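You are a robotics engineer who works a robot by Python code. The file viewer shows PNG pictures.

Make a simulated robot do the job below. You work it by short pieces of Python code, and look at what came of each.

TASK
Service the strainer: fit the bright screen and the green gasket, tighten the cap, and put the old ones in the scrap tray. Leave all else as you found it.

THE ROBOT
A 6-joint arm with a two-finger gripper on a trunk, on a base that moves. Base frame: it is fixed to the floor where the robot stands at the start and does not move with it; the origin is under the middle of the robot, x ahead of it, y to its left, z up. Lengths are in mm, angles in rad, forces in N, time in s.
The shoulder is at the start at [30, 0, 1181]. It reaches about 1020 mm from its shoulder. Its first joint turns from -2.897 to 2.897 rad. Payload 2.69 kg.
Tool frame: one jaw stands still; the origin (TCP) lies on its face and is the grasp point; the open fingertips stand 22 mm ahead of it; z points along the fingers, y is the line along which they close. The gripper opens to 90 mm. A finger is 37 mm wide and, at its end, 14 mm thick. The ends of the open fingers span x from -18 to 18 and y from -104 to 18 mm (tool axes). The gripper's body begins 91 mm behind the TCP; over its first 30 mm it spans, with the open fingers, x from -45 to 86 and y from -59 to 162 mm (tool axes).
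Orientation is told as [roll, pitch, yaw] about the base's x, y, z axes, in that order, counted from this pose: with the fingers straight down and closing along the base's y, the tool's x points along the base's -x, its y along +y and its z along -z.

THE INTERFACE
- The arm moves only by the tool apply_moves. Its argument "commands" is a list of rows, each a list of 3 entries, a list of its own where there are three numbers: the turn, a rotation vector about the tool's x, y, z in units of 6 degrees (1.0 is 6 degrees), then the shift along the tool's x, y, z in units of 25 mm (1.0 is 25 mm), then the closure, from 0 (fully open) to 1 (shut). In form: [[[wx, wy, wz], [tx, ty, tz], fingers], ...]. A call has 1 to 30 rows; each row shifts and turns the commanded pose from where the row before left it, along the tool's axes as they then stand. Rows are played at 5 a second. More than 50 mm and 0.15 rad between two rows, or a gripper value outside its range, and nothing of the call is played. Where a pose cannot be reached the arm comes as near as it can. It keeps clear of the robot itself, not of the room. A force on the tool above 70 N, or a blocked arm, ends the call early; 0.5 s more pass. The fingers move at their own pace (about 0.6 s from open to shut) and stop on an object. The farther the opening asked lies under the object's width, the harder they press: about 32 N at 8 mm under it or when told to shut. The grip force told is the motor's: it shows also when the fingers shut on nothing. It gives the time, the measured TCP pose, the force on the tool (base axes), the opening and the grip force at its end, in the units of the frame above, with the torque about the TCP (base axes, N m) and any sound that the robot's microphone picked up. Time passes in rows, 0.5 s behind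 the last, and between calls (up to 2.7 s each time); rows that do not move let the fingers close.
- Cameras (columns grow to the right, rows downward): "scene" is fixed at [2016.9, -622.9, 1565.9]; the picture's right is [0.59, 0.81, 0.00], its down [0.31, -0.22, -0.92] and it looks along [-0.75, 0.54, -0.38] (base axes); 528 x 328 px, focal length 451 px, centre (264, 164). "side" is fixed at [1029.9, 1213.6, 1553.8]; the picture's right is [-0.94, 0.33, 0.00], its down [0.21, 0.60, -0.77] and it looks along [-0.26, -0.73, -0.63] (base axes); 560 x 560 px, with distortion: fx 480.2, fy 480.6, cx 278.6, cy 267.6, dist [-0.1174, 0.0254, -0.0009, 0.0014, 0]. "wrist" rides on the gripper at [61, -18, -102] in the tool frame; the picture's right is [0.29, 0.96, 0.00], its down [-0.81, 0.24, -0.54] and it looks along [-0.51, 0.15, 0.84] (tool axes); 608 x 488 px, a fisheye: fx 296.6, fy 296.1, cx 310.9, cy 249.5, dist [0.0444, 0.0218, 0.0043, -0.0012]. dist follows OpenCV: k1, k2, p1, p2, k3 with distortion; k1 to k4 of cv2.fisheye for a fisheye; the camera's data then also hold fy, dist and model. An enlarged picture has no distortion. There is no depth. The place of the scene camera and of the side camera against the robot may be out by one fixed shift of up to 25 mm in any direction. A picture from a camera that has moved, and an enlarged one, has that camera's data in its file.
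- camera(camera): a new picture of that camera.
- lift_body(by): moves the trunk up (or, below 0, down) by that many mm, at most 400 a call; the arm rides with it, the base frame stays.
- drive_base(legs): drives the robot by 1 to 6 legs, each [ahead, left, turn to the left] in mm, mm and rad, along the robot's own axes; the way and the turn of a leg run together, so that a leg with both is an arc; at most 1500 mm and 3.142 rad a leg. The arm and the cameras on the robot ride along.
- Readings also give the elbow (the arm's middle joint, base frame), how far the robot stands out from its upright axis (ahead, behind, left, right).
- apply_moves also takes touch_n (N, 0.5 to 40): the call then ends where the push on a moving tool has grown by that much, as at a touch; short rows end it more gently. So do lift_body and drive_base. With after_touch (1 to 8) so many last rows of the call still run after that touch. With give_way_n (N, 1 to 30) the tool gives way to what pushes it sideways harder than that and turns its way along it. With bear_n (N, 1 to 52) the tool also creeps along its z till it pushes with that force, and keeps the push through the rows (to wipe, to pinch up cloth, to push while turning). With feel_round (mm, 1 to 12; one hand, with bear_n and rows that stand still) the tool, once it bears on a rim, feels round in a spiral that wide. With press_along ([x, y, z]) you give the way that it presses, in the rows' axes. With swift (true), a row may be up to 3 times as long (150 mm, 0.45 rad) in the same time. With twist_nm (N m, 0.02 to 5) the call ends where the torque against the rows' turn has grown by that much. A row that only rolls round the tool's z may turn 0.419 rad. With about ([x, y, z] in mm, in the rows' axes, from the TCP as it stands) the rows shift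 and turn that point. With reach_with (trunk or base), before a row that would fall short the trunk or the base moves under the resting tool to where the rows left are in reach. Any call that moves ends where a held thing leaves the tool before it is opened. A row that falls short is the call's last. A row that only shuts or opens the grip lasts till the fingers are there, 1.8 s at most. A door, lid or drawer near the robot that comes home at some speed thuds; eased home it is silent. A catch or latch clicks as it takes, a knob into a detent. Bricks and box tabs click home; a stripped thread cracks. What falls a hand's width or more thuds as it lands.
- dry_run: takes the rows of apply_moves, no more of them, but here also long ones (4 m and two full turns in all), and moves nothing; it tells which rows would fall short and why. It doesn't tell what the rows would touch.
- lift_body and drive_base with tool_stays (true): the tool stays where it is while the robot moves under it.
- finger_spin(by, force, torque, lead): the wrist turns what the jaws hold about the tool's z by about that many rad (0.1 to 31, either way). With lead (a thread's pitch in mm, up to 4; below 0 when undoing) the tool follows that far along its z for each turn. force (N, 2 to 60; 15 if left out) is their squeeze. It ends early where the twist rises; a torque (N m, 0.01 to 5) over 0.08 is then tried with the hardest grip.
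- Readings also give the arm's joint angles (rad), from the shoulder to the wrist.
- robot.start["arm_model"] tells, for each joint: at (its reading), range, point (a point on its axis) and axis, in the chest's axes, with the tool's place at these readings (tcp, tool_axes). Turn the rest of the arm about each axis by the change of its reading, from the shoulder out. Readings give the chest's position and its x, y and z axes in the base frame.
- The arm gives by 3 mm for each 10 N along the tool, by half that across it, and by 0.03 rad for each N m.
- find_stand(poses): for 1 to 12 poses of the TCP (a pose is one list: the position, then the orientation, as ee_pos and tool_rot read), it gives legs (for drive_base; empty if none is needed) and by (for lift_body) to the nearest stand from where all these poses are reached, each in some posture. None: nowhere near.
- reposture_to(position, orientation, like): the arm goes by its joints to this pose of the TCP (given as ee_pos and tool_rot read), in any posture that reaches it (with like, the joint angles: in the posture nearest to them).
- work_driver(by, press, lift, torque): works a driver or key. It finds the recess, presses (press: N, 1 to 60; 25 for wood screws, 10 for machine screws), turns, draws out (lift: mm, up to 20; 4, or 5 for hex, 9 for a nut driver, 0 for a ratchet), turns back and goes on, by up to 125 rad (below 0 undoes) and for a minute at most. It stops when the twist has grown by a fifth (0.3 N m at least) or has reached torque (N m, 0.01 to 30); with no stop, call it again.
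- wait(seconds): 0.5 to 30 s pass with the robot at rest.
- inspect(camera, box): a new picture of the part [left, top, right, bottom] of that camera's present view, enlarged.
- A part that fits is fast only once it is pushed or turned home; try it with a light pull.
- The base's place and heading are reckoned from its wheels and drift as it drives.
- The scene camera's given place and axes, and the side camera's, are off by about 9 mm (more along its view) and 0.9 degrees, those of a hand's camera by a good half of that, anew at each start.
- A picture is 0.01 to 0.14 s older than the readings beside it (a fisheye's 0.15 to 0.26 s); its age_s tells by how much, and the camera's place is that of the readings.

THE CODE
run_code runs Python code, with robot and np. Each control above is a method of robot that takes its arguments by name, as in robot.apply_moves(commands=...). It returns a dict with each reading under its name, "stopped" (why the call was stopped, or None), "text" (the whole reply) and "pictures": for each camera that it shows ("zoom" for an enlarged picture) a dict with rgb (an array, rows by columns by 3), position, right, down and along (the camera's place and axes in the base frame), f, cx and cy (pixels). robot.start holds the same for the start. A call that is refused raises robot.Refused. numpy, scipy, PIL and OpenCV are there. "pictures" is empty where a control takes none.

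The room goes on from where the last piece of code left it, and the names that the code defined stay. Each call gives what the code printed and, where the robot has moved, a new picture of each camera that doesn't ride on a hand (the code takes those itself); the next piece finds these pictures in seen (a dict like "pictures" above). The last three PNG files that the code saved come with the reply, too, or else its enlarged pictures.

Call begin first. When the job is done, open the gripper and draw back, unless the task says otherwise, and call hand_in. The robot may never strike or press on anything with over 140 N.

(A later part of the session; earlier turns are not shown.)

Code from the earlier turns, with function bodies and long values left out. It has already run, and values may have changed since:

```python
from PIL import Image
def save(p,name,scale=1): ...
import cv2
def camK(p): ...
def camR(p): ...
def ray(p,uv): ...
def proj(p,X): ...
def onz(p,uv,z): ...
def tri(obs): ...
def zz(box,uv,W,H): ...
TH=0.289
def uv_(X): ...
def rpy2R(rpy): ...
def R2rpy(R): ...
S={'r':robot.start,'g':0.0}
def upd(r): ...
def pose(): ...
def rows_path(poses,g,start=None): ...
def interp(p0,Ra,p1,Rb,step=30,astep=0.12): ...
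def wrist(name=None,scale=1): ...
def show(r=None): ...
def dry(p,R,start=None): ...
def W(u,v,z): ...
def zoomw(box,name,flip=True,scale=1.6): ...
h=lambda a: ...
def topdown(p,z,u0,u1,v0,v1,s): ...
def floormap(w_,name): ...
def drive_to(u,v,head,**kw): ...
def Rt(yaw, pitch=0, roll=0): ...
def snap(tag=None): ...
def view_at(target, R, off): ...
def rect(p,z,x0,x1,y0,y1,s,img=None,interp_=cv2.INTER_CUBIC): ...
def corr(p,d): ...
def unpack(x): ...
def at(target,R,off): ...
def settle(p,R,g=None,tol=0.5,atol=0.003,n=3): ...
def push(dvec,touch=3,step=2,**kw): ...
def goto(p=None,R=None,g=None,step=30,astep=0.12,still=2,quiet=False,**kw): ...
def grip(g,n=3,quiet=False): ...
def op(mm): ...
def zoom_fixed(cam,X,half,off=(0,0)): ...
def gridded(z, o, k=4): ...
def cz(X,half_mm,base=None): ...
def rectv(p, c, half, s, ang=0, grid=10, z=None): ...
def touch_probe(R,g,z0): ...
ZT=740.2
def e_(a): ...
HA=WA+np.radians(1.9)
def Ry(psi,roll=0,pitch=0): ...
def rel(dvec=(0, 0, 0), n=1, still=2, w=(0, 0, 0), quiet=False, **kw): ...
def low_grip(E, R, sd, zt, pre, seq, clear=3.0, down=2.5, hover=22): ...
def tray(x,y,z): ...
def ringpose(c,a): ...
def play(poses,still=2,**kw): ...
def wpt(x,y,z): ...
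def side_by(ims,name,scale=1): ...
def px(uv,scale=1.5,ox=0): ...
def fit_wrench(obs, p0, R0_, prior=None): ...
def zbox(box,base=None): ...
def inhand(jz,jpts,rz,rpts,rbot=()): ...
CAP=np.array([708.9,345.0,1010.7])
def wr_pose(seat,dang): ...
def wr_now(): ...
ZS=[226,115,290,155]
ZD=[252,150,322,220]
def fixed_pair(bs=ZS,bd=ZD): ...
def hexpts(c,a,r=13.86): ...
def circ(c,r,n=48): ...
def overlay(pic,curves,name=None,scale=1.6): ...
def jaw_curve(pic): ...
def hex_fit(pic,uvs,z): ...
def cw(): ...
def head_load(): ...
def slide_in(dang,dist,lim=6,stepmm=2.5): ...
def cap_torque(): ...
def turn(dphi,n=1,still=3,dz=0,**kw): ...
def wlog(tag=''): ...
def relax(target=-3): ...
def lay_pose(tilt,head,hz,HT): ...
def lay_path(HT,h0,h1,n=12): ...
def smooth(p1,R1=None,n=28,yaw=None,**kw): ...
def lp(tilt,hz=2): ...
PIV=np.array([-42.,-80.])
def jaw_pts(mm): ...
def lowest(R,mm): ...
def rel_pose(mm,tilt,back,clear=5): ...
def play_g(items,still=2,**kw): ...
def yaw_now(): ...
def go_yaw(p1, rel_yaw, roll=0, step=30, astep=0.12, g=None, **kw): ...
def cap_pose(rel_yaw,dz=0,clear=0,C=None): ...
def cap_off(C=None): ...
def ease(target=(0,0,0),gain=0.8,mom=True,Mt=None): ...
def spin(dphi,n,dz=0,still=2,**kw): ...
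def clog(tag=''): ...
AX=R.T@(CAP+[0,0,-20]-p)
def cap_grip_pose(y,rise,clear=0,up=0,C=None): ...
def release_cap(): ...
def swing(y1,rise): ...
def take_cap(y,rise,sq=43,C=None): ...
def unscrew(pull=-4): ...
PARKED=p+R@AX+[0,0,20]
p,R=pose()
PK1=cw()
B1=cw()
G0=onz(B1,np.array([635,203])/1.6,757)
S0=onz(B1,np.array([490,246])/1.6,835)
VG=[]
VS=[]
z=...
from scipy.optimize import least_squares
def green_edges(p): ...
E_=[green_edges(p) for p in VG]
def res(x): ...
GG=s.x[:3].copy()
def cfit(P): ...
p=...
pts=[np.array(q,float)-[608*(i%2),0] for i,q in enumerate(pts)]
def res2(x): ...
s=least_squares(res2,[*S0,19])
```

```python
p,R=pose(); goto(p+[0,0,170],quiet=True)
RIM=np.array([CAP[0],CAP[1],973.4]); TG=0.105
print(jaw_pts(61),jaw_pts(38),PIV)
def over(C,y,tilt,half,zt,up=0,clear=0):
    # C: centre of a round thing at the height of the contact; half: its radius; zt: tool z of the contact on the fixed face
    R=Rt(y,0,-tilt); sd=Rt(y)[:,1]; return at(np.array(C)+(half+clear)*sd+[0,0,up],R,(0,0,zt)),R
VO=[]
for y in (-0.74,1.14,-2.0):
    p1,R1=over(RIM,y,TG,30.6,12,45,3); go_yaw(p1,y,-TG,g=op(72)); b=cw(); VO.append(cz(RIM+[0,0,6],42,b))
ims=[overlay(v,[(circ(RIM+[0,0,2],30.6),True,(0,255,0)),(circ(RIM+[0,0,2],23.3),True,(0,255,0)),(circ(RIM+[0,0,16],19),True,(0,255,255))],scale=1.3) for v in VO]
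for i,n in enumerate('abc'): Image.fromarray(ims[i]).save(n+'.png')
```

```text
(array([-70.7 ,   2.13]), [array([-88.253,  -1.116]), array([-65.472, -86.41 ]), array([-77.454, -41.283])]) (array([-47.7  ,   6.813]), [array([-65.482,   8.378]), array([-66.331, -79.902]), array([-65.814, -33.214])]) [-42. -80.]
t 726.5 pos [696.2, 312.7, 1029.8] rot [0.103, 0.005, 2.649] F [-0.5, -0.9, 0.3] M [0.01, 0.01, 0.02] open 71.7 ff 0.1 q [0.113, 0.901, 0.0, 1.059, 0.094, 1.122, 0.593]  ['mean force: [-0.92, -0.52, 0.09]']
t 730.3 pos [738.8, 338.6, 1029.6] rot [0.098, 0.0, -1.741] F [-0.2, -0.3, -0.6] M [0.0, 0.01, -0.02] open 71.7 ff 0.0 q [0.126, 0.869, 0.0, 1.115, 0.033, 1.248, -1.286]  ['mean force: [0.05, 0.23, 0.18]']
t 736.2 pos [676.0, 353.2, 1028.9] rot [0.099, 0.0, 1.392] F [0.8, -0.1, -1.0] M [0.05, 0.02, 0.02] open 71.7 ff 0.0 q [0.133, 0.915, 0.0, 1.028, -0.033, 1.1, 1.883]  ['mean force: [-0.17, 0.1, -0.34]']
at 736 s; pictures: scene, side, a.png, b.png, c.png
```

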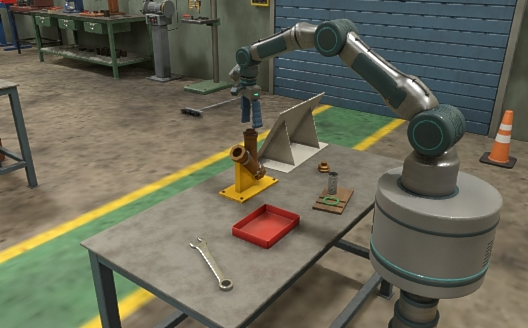

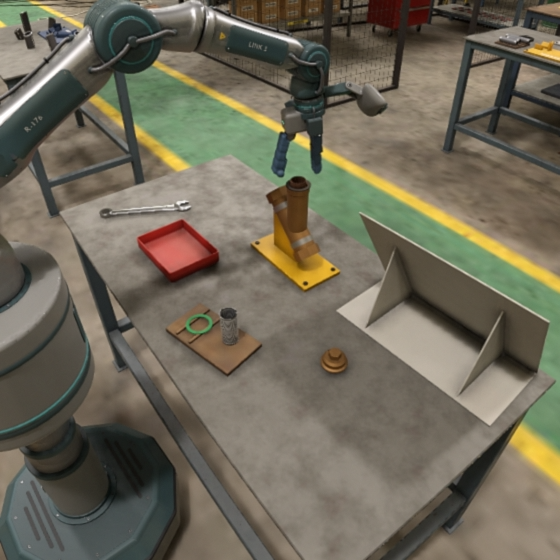

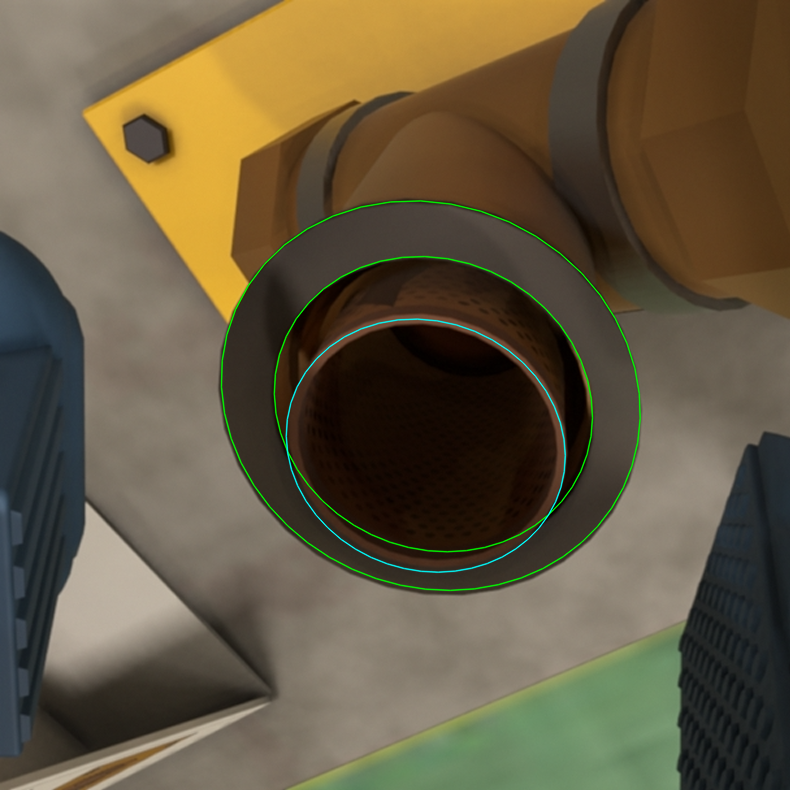

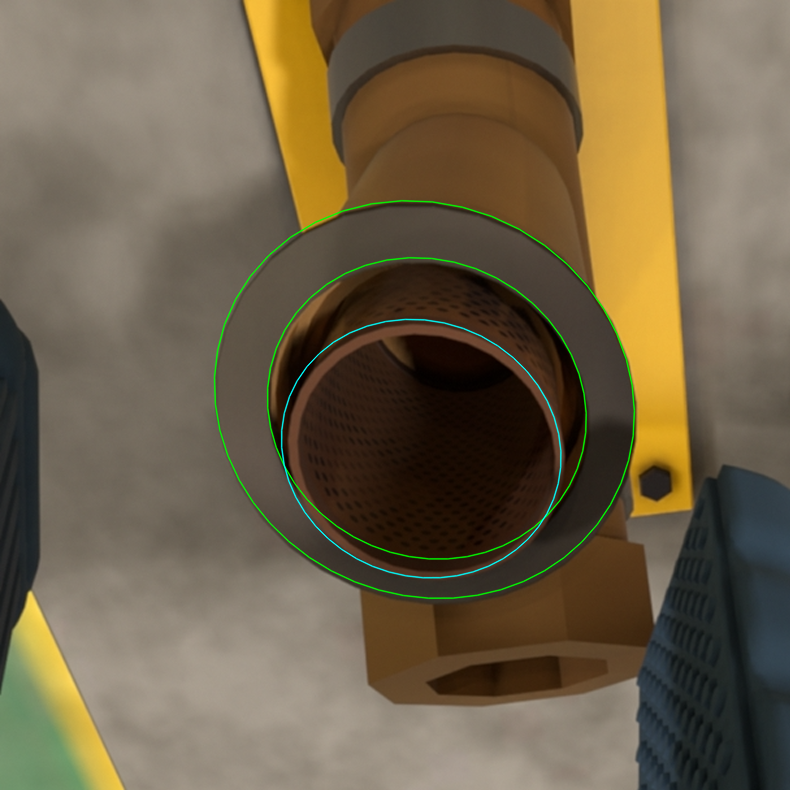

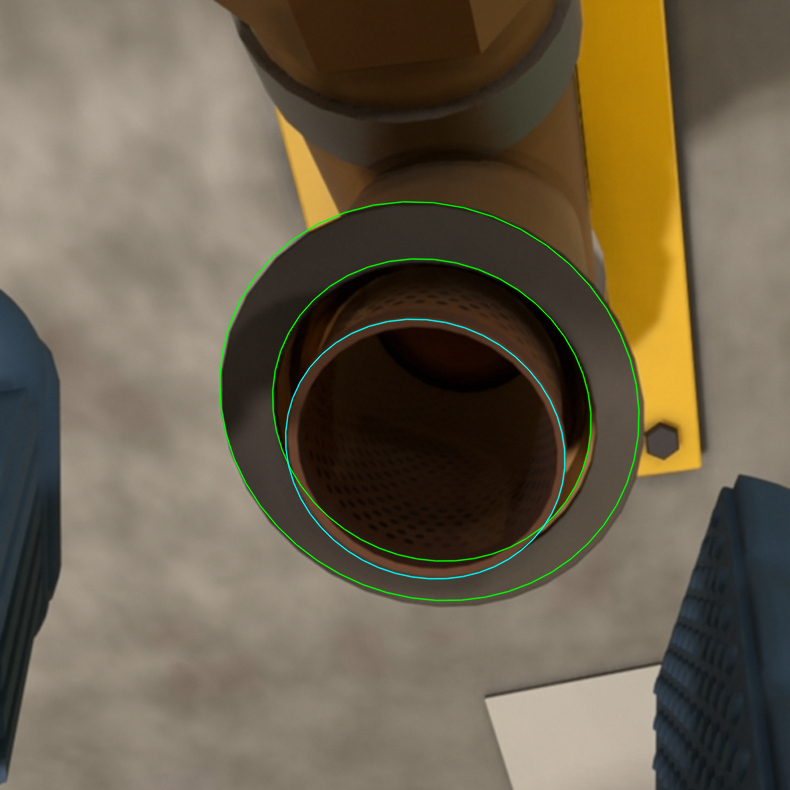

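```python
OG=RIM+[0,0,1.4]
p1,R1=over(OG,-2.0,TG,30.6,10.5,12,3); goto(p1,R1,g=op(71),quiet=True); settle(p1,R1)
push([0,0,-12],touch=3,step=2)
p1,R1=over(OG,-2.0,TG,30.6,10.5,0,1.0); settle(p1,R1); grip(op(66))
fixed_pair(); v=cz(OG,48); save(v,'a.png',1.3)
```

```text
t 740.5 pos [678.6, 352.9, 984.1] rot [0.107, 0.004, 1.394] F [0.5, 0.0, 0.2] M [-0.01, 0.02, -0.03] open 71.7 ff 0.0 q [0.133, 0.953, 0.0, 1.084, -0.035, 0.997, 1.885]  
t 743.3 pos [678.6, 349.4, 984.6] rot [0.106, -0.01, 1.393] F [0.5, 0.4, 0.8] M [-0.01, -0.02, -0.01] open 65.5 ff 0.1 q [0.126, 0.955, 0.0, 1.077, -0.047, 1.007, 1.897]  ['mean force: [0.08, -0.06, -0.04]']
at 743 s; pictures: scene, side, b.png, c.png, a.png
```

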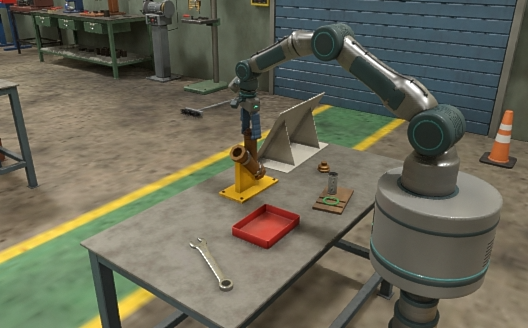

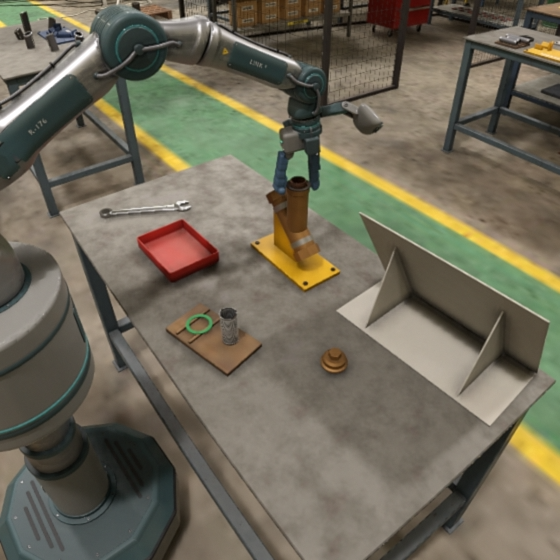

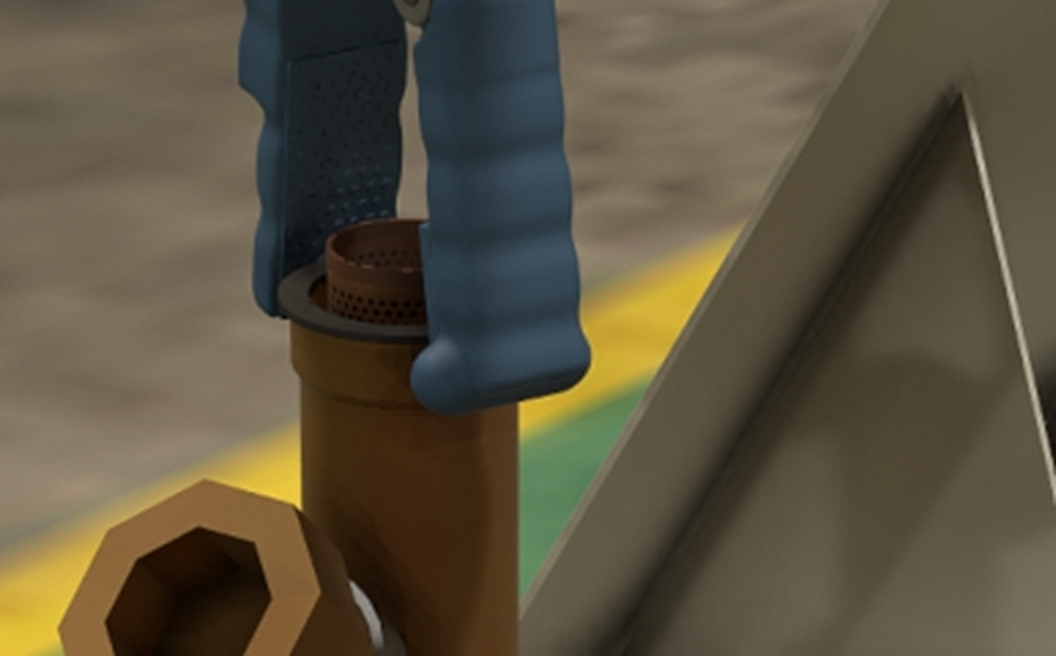

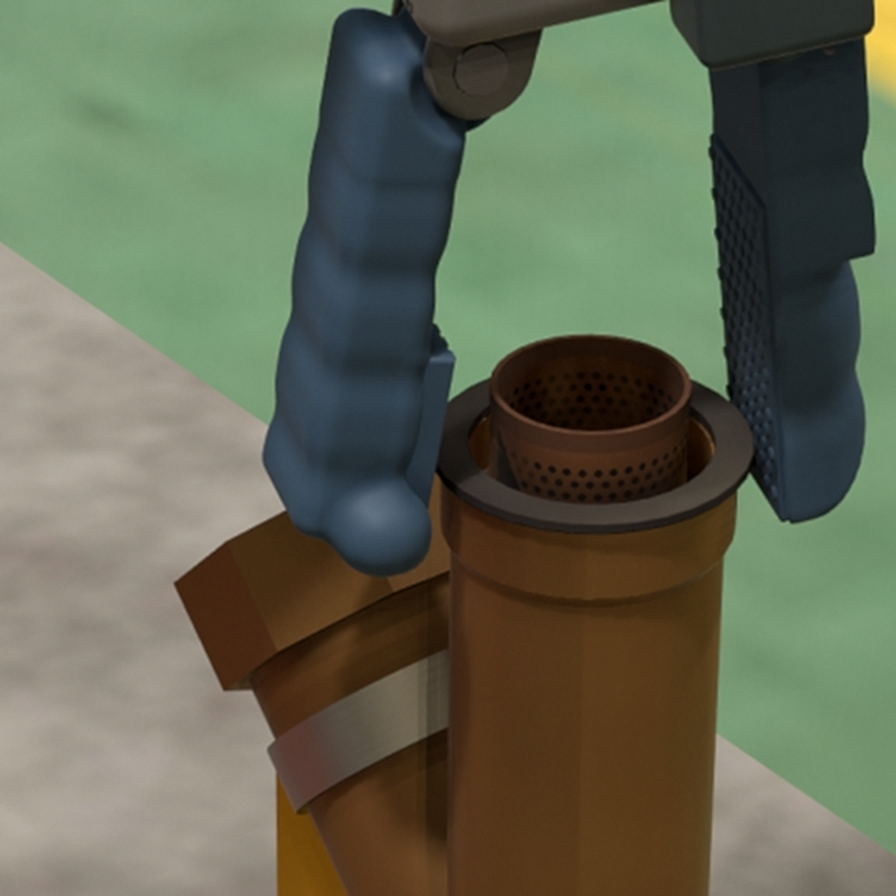

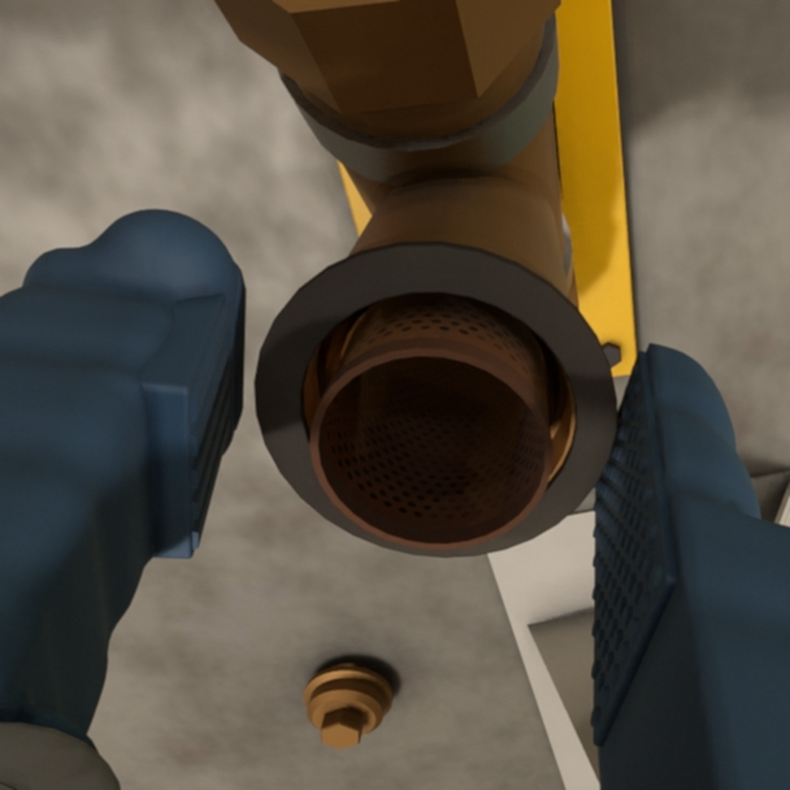

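```python
for mm in (62,58.5): grip(op(mm))
v0=cz(OG,48)
if S['r']['finger_force']<5: grip(op(55.4))
rel([0,0,4],4)
fixed_pair(); Image.open('c.png').save('a.png')
upd(robot.wait(seconds=8)); show(); fixed_pair()
```

```text
t 744.1 pos [678.5, 349.7, 985.1] rot [0.104, -0.01, 1.393] F [-0.9, -0.6, 0.1] M [0.01, 0.01, 0.01] open 61.3 ff 0.0 q [0.126, 0.955, 0.0, 1.075, -0.047, 1.011, 1.897]  ['mean force: [-0.34, 0.15, 0.03]']
t 744.9 pos [678.8, 349.1, 985.1] rot [0.105, -0.005, 1.392] F [1.3, -0.2, -0.9] M [0.01, -0.01, -0.02] open 59.3 ff 2.1 q [0.127, 0.953, 0.0, 1.079, -0.042, 1.005, 1.895]  ['mean force: [0.7, 0.05, -0.31]']
t 745.9 pos [679.8, 348.3, 984.6] rot [0.102, -0.005, 1.393] F [1.8, -1.1, 0.2] M [-0.04, -0.04, 0.0] open 58.5 ff 13.1 q [0.127, 0.955, 0.0, 1.077, -0.042, 1.011, 1.895]  ['mean force: [1.92, -0.68, 0.25]']
t 747.2 pos [679.0, 348.1, 987.4] rot [0.103, -0.006, 1.393] F [4.4, -0.6, -2.9] M [-0.03, 0.05, -0.02] open 58.5 ff 13.5 q [0.126, 0.951, 0.0, 1.075, -0.042, 1.014, 1.895]  ['mean force: [4.61, -0.56, -2.18]']
t 755.2 pos [679.0, 348.1, 987.5] rot [0.103, -0.006, 1.393] F [5.0, -0.4, -2.4] M [0.01, 0.03, -0.04] open 58.5 ff 13.9 q [0.126, 0.951, 0.0, 1.075, -0.042, 1.014, 1.895]  ['mean force: [4.39, -0.65, -2.06]']
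at 755 s; pictures: scene, side, a.png, b.png, c.png
```

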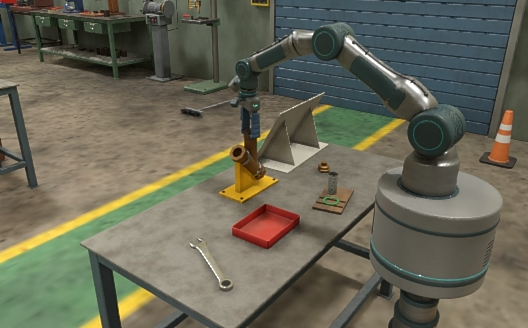

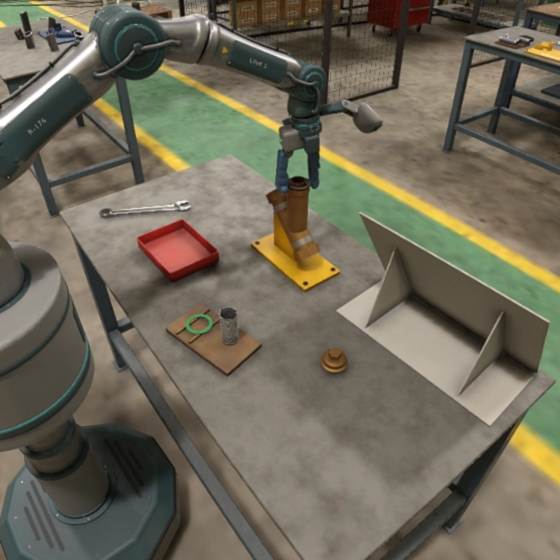

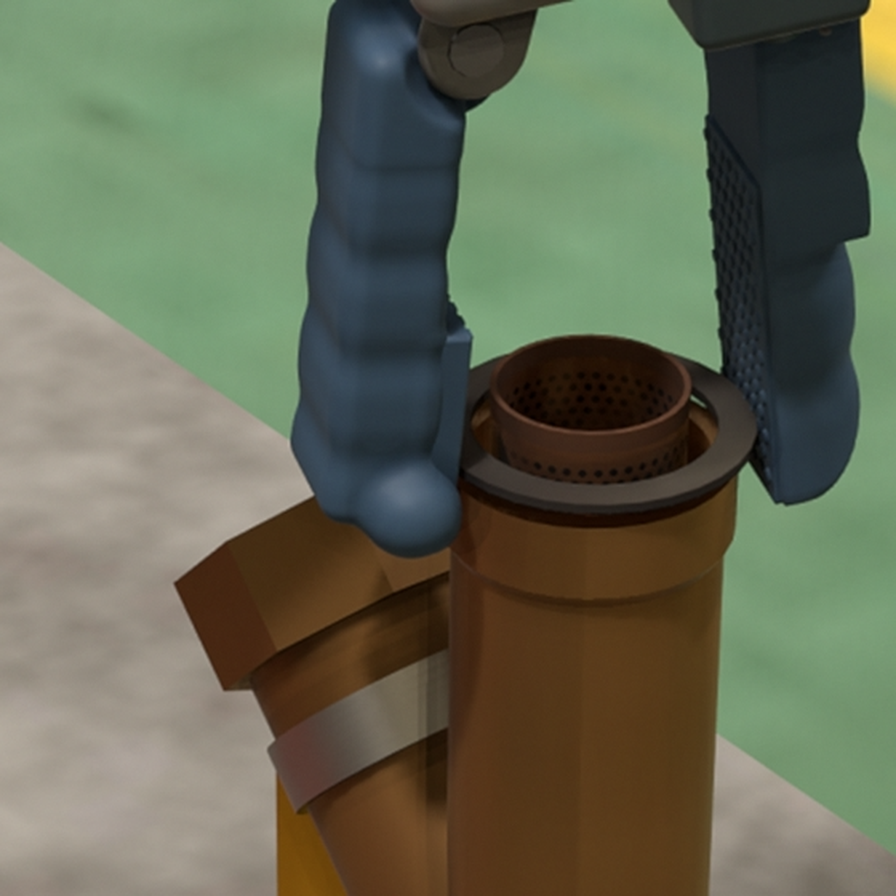

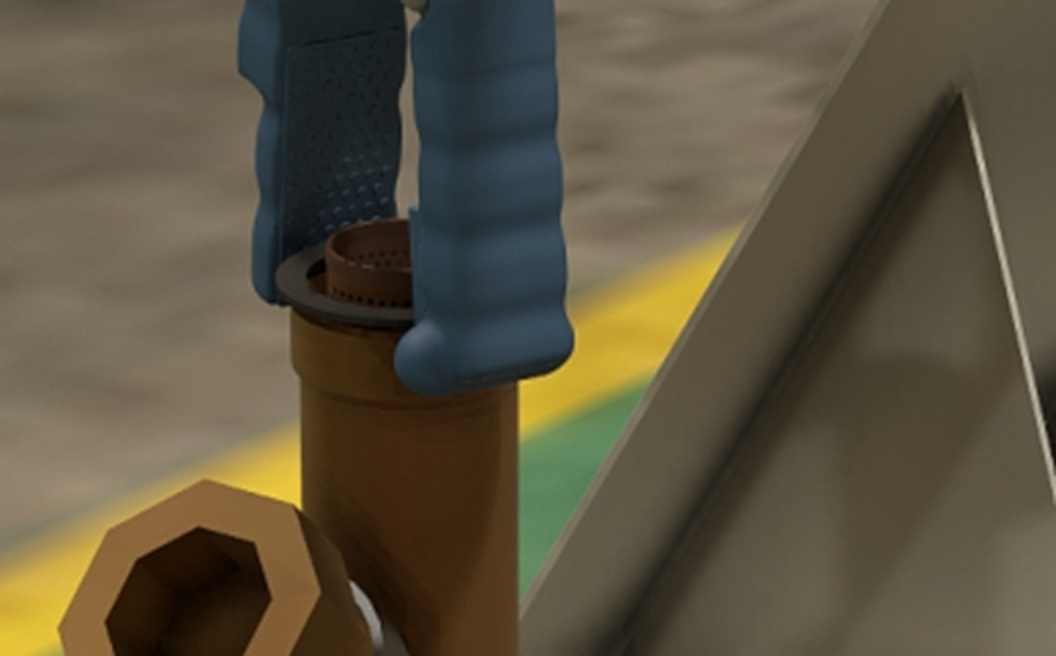

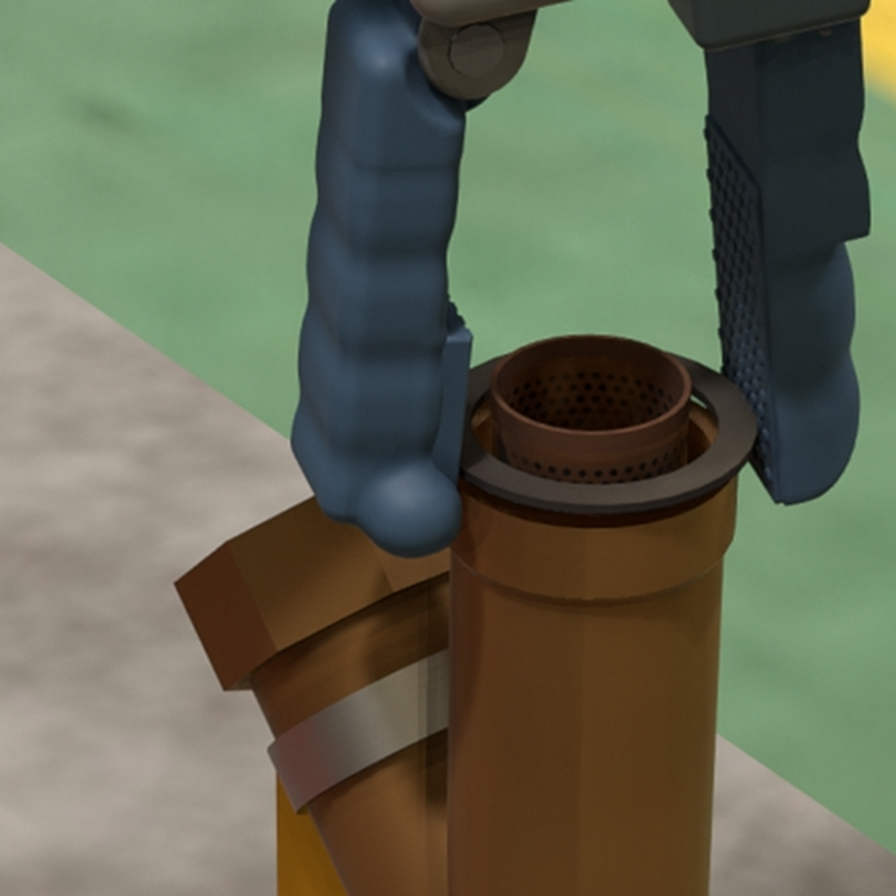

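```python
rel([1.6,-0.3,0],1); rel([0,0,10],5); 
rel([0,0,25],6); fixed_pair(); OGH=cz(pose()[0]+pose()[1]@[0,-30,7],48); save(OGH,'a.png',1.3)
```

```text
t 755.9 pos [679.0, 349.4, 988.7] rot [0.104, -0.006, 1.393] F [-0.3, -0.3, -0.3] M [0.01, 0.0, 0.0] open 58.5 ff 13.0 q [0.126, 0.942, 0.0, 1.087, -0.042, 1.009, 1.895]  ['mean force: [-0.42, 0.17, 0.18]']
t 757.4 pos [680.7, 348.5, 999.7] rot [0.104, -0.006, 1.393] F [-0.2, 0.7, -0.6] M [-0.01, 0.0, 0.01] open 58.5 ff 12.9 q [0.126, 0.932, 0.0, 1.08, -0.042, 1.026, 1.895]  ['mean force: [-0.11, 0.45, 0.14]']
t 759.1 pos [681.8, 345.6, 1021.3] rot [0.104, -0.006, 1.393] F [0.6, -0.2, -0.4] M [-0.01, -0.01, -0.01] open 58.5 ff 12.9 q [0.124, 0.906, 0.0, 1.065, -0.04, 1.068, 1.895]  ['mean force: [0.2, 0.1, -0.04]']
at 759 s; pictures: scene, side, b.png, c.png, a.png
```

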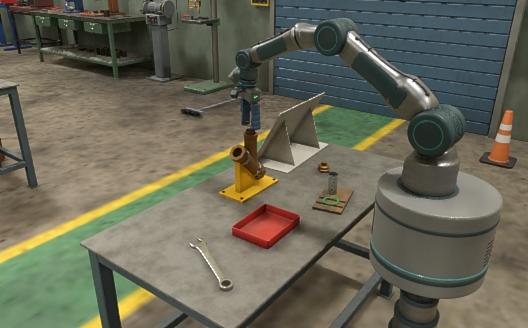

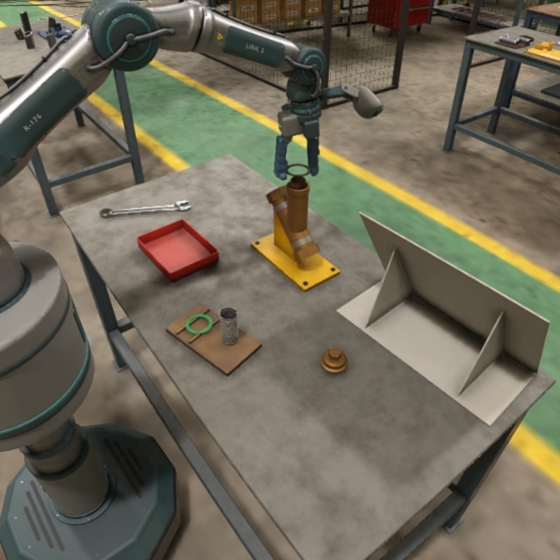

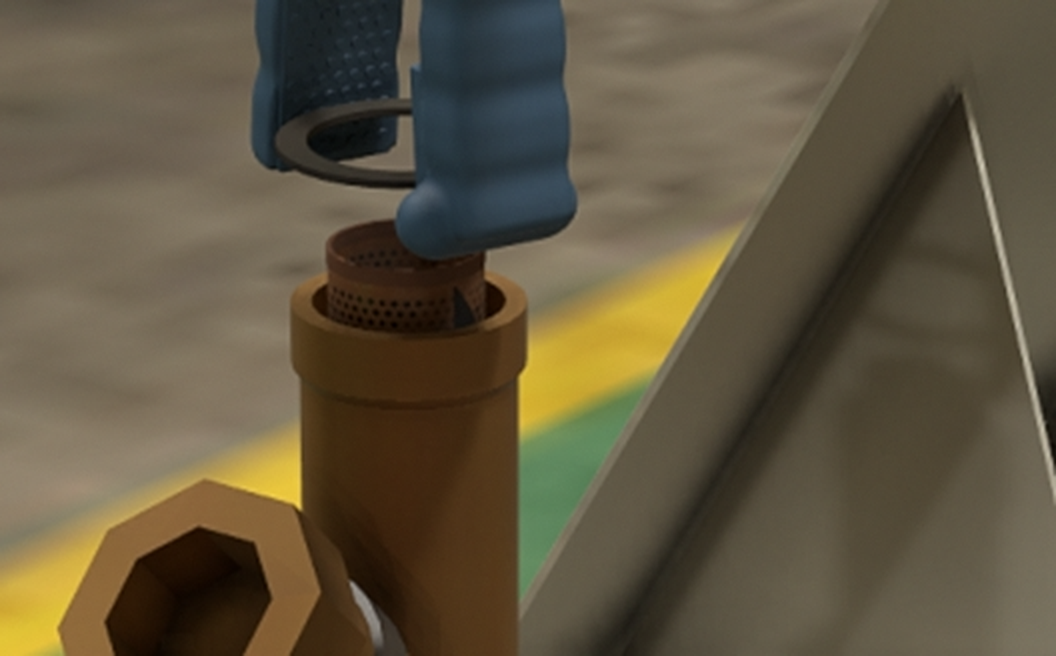

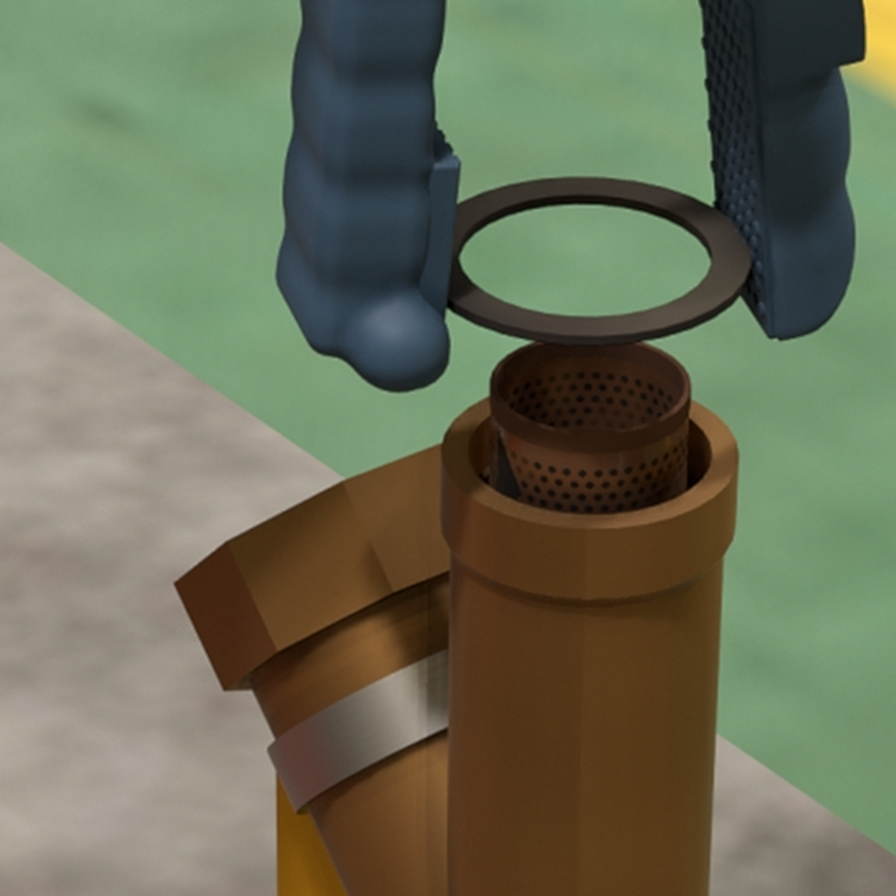

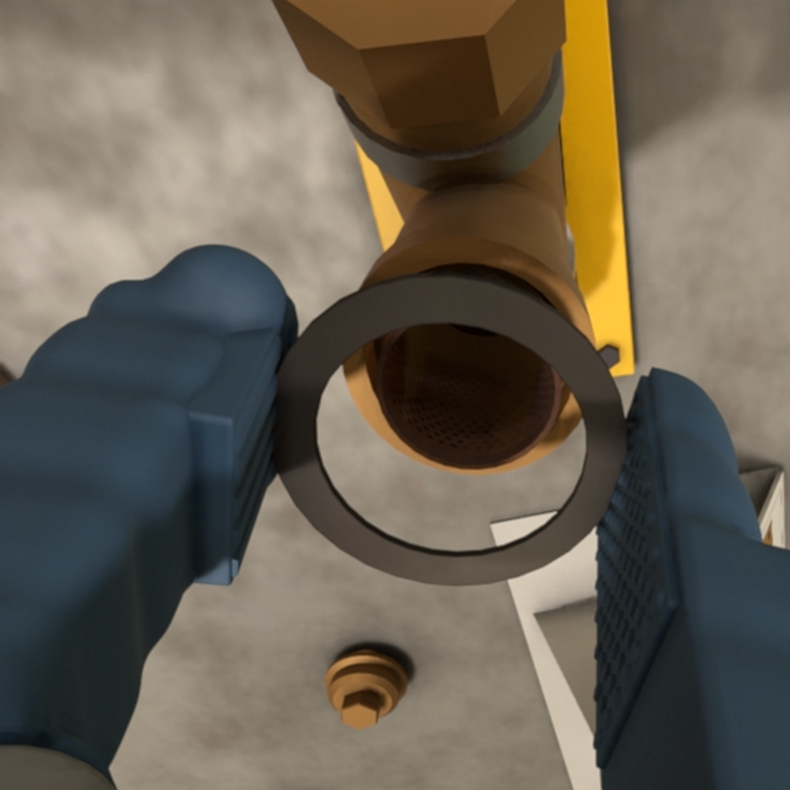

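```python
REF_B2=robot.inspect(camera='scene',box=ZS)['pictures']['zoom']; REF_C2=robot.inspect(camera='side',box=ZD)['pictures']['zoom']
p,R=pose(); goto(p+[0,0,30],quiet=True)
YT=HA-TH
T1=tray(0,-32,ZT+3+12)
p1,R1=over(T1,YT,TG,30,10.5,290); go_yaw(p1,YT,-TG,step=20,astep=0.1)
p1,R1=over(T1,YT,TG,30,10.5,70); goto(p1,R1,step=20)
b=cw(); overlay(b,[(np.array([tray(x,y,776) for x,y in [(-74,-100),(74,-100),(74,100),(-74,100)]]),True,(0,255,0)),(circ(tray(0,-32,744),30),True,(0,255,255))],'a.png')
```

```text
t 765.5 pos [1002.5, 120.7, 1055.8] rot [0.107, -0.005, -2.934] F [0.0, -0.8, -0.3] M [-0.01, 0.03, 0.0] open 58.5 ff 12.8 q [-0.358, 0.393, 0.0, 1.908, 0.134, 0.798, 0.311]  ['mean force: [0.18, 0.04, 0.17]']
t 768.4 pos [1004.4, 116.0, 835.7] rot [0.103, 0.002, -2.939] F [-0.5, -0.7, -0.4] M [0.0, 0.0, 0.03] open 58.5 ff 13.3 q [-0.367, 0.808, 0.0, 1.943, 0.272, 0.358, 0.162]  ['mean force: [-0.23, 0.08, -0.07]']
at 768 s; pictures: scene, side, a.png
```

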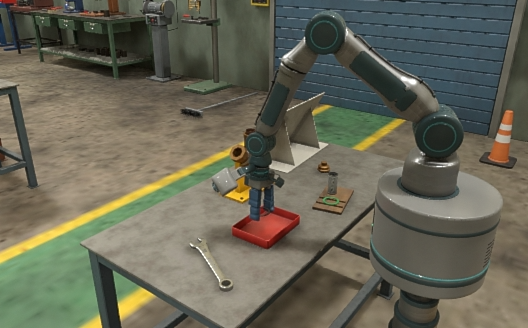

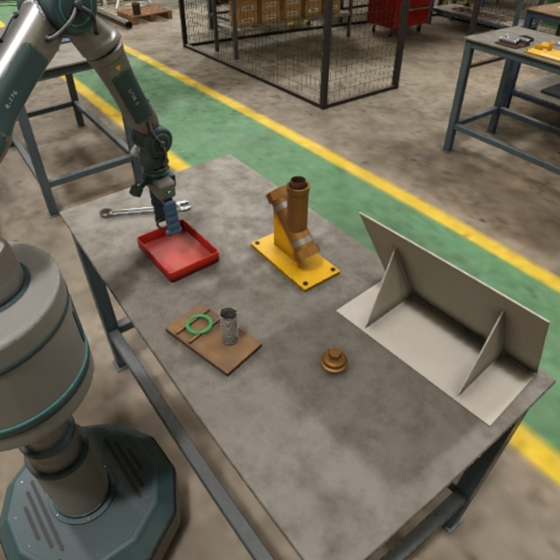

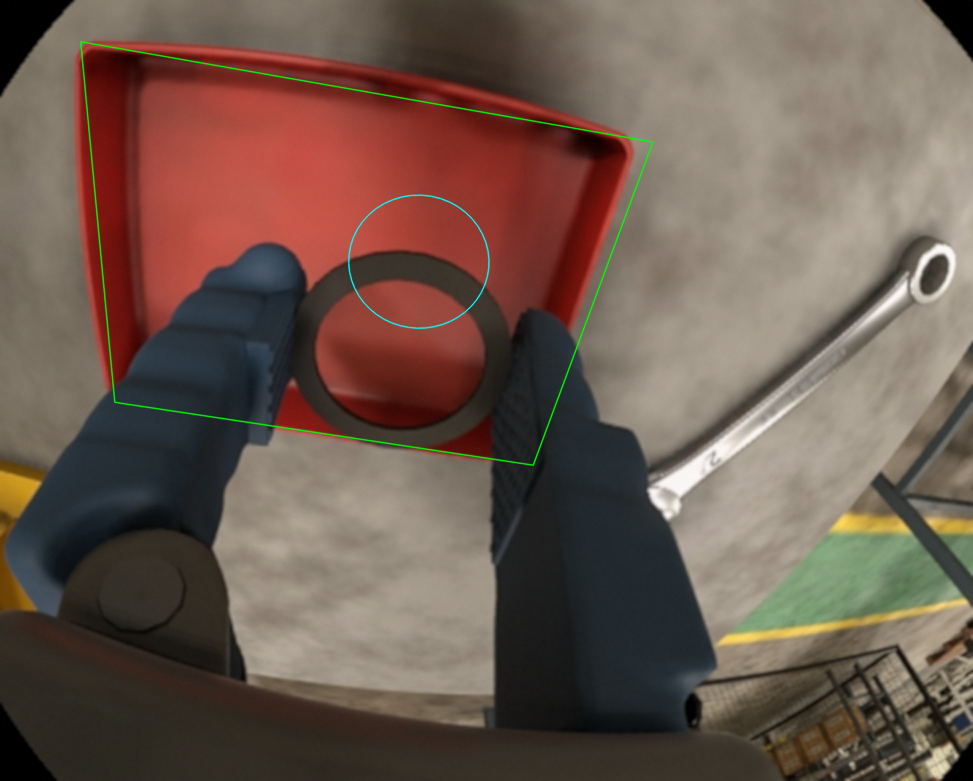

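```python
T1=tray(0,-26,ZT+3+12)
p1,R1=over(T1,YT,TG,30,10.5,35); goto(p1,R1,step=15,quiet=True)
push([0,0,-42],touch=2.5,step=2)
p,R=pose(); print('tip z',(p+R@[0,0,22])[2])
rel([0,0,1],1,quiet=True); grip(op(62)); grip(op(67)); rel(3*Rt(YT)[:,1],1,quiet=True); rel([0,0,90],6)
b=cw(); save(b,'a.png',1.5)
```

```text
t 773.8 pos [1001.7, 120.3, 766.7] rot [0.101, -0.001, -2.939] F [0.2, -0.4, 2.0] M [0.13, 0.01, -0.05] open 58.5 ff 12.9 q [-0.36, 0.962, 0.0, 1.888, 0.361, 0.264, 0.061] STOP: stopped in row 19: the force on the tool changed by as much as was asked; the commanded pose now lies on the row's line, as far along as the tool got ["stopped in row 19: the force on the tool changed by as much as was asked; the commanded pose now lies on the row's line, as far along as the tool got"]
tip z 744.8121265876698
t 775.3 pos [1001.0, 119.8, 766.8] rot [0.103, 0.001, -2.937] F [0.0, 0.8, -0.4] M [-0.04, -0.03, 0.05] open 62.5 ff 0.0 q [-0.36, 0.96, 0.0, 1.888, 0.365, 0.265, 0.058]  ['mean force: [0.11, 0.37, 0.11]']
t 776.3 pos [1000.9, 120.4, 766.8] rot [0.101, 0.002, -2.937] F [0.7, 0.0, 0.3] M [0.0, -0.03, 0.01] open 67.3 ff 0.1 q [-0.36, 0.96, 0.0, 1.888, 0.361, 0.267, 0.061]  ['mean force: [-0.03, -0.27, 0.08]']
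t 778.7 pos [1000.0, 114.3, 857.8] rot [0.101, 0.002, -2.938] F [-0.1, -0.1, -0.2] M [-0.02, -0.02, 0.03] open 67.3 ff 0.0 q [-0.367, 0.766, 0.0, 1.936, 0.237, 0.407, 0.199]  ['mean force: [0.09, 0.42, 0.28]']
at 779 s; pictures: scene, side, a.png
```

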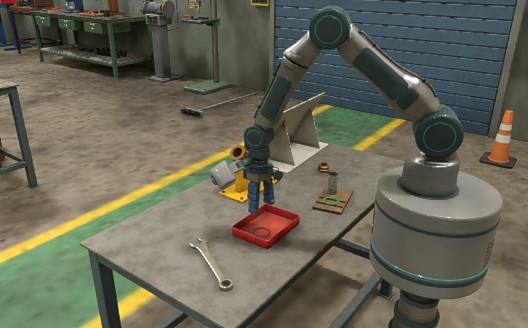

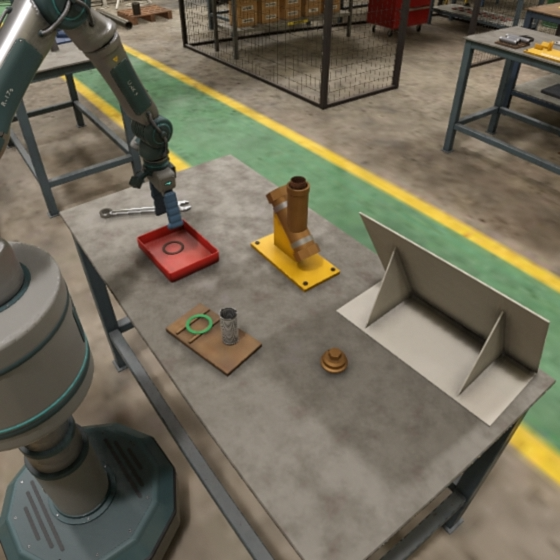

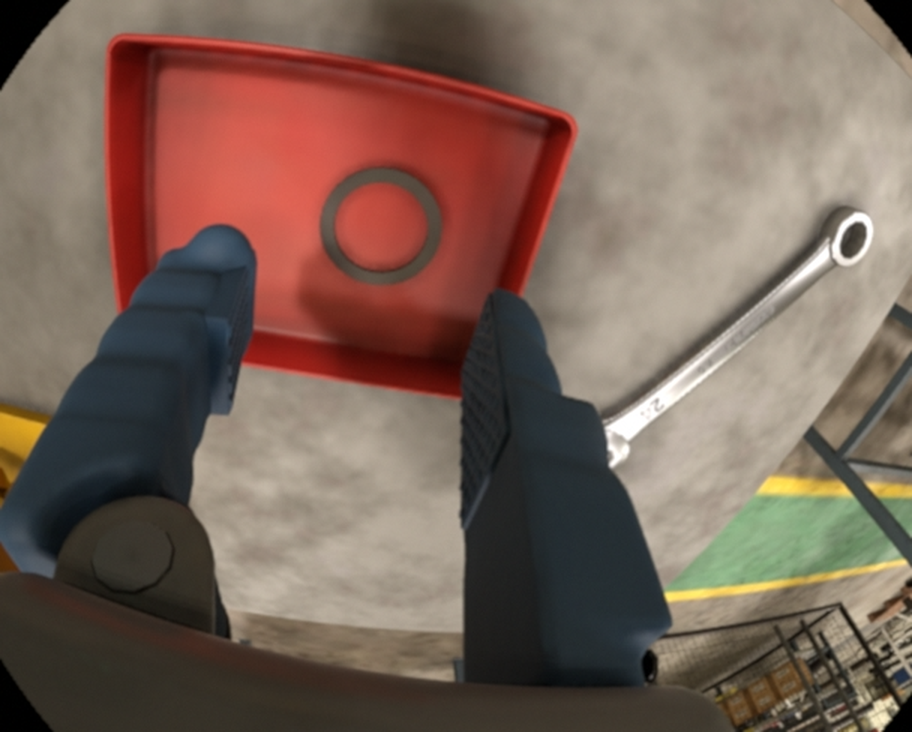

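```python
p,R=pose(); goto(p+[0,0,200],g=op(48),quiet=True)
TS=0.095; ST=RIM+[0,0,15.6]
p1,R1=over(ST,-2.0,TS,19,7.4,55,3); go_yaw(p1,-2.0,-TS)
p1,R1=over(ST,-2.0,TS,19,7.4,10,3); goto(p1,R1,quiet=True); settle(p1,R1)
push([0,0,-14],touch=2.5,step=1); upd(robot.wait(seconds=0.5))
p,R=pose(); print('tip',p+R@[0,0,22]-RIM,'face off',(p+R@[0,0,7.4]-ST)@Rt(-2.0)[:,1]-19)
fixed_pair(); v=cz(ST,48); save(v,'a.png',1.3)
```

```text
t 785.4 pos [689.6, 350.5, 1048.8] rot [0.09, -0.001, 1.395] F [0.0, -0.4, 0.4] M [0.03, -0.04, 0.05] open 48.6 ff 0.1 q [0.131, 0.866, 0.0, 1.072, -0.03, 1.117, 1.881]  ['mean force: [-0.15, -0.01, -0.02]']
t 791.5 pos [689.2, 350.6, 997.3] rot [0.093, -0.004, 1.39] F [-0.4, -1.1, 1.9] M [-0.05, 0.01, 0.0] open 48.6 ff 0.2 q [0.127, 0.916, 0.0, 1.117, -0.035, 1.018, 1.894] STOP: stopped in row 14: the force on the tool changed by as much as was asked; the commanded pose now lies on the row's line, as far along as the tool got ["stopped in row 14: the force on the tool changed by as much as was asked; the commanded pose now lies on the row's line, as far along as the tool got"]
tip [-21.694   6.054   1.995] face off 2.064529199008991
at 792 s; pictures: scene, side, b.png, c.png, a.png
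```

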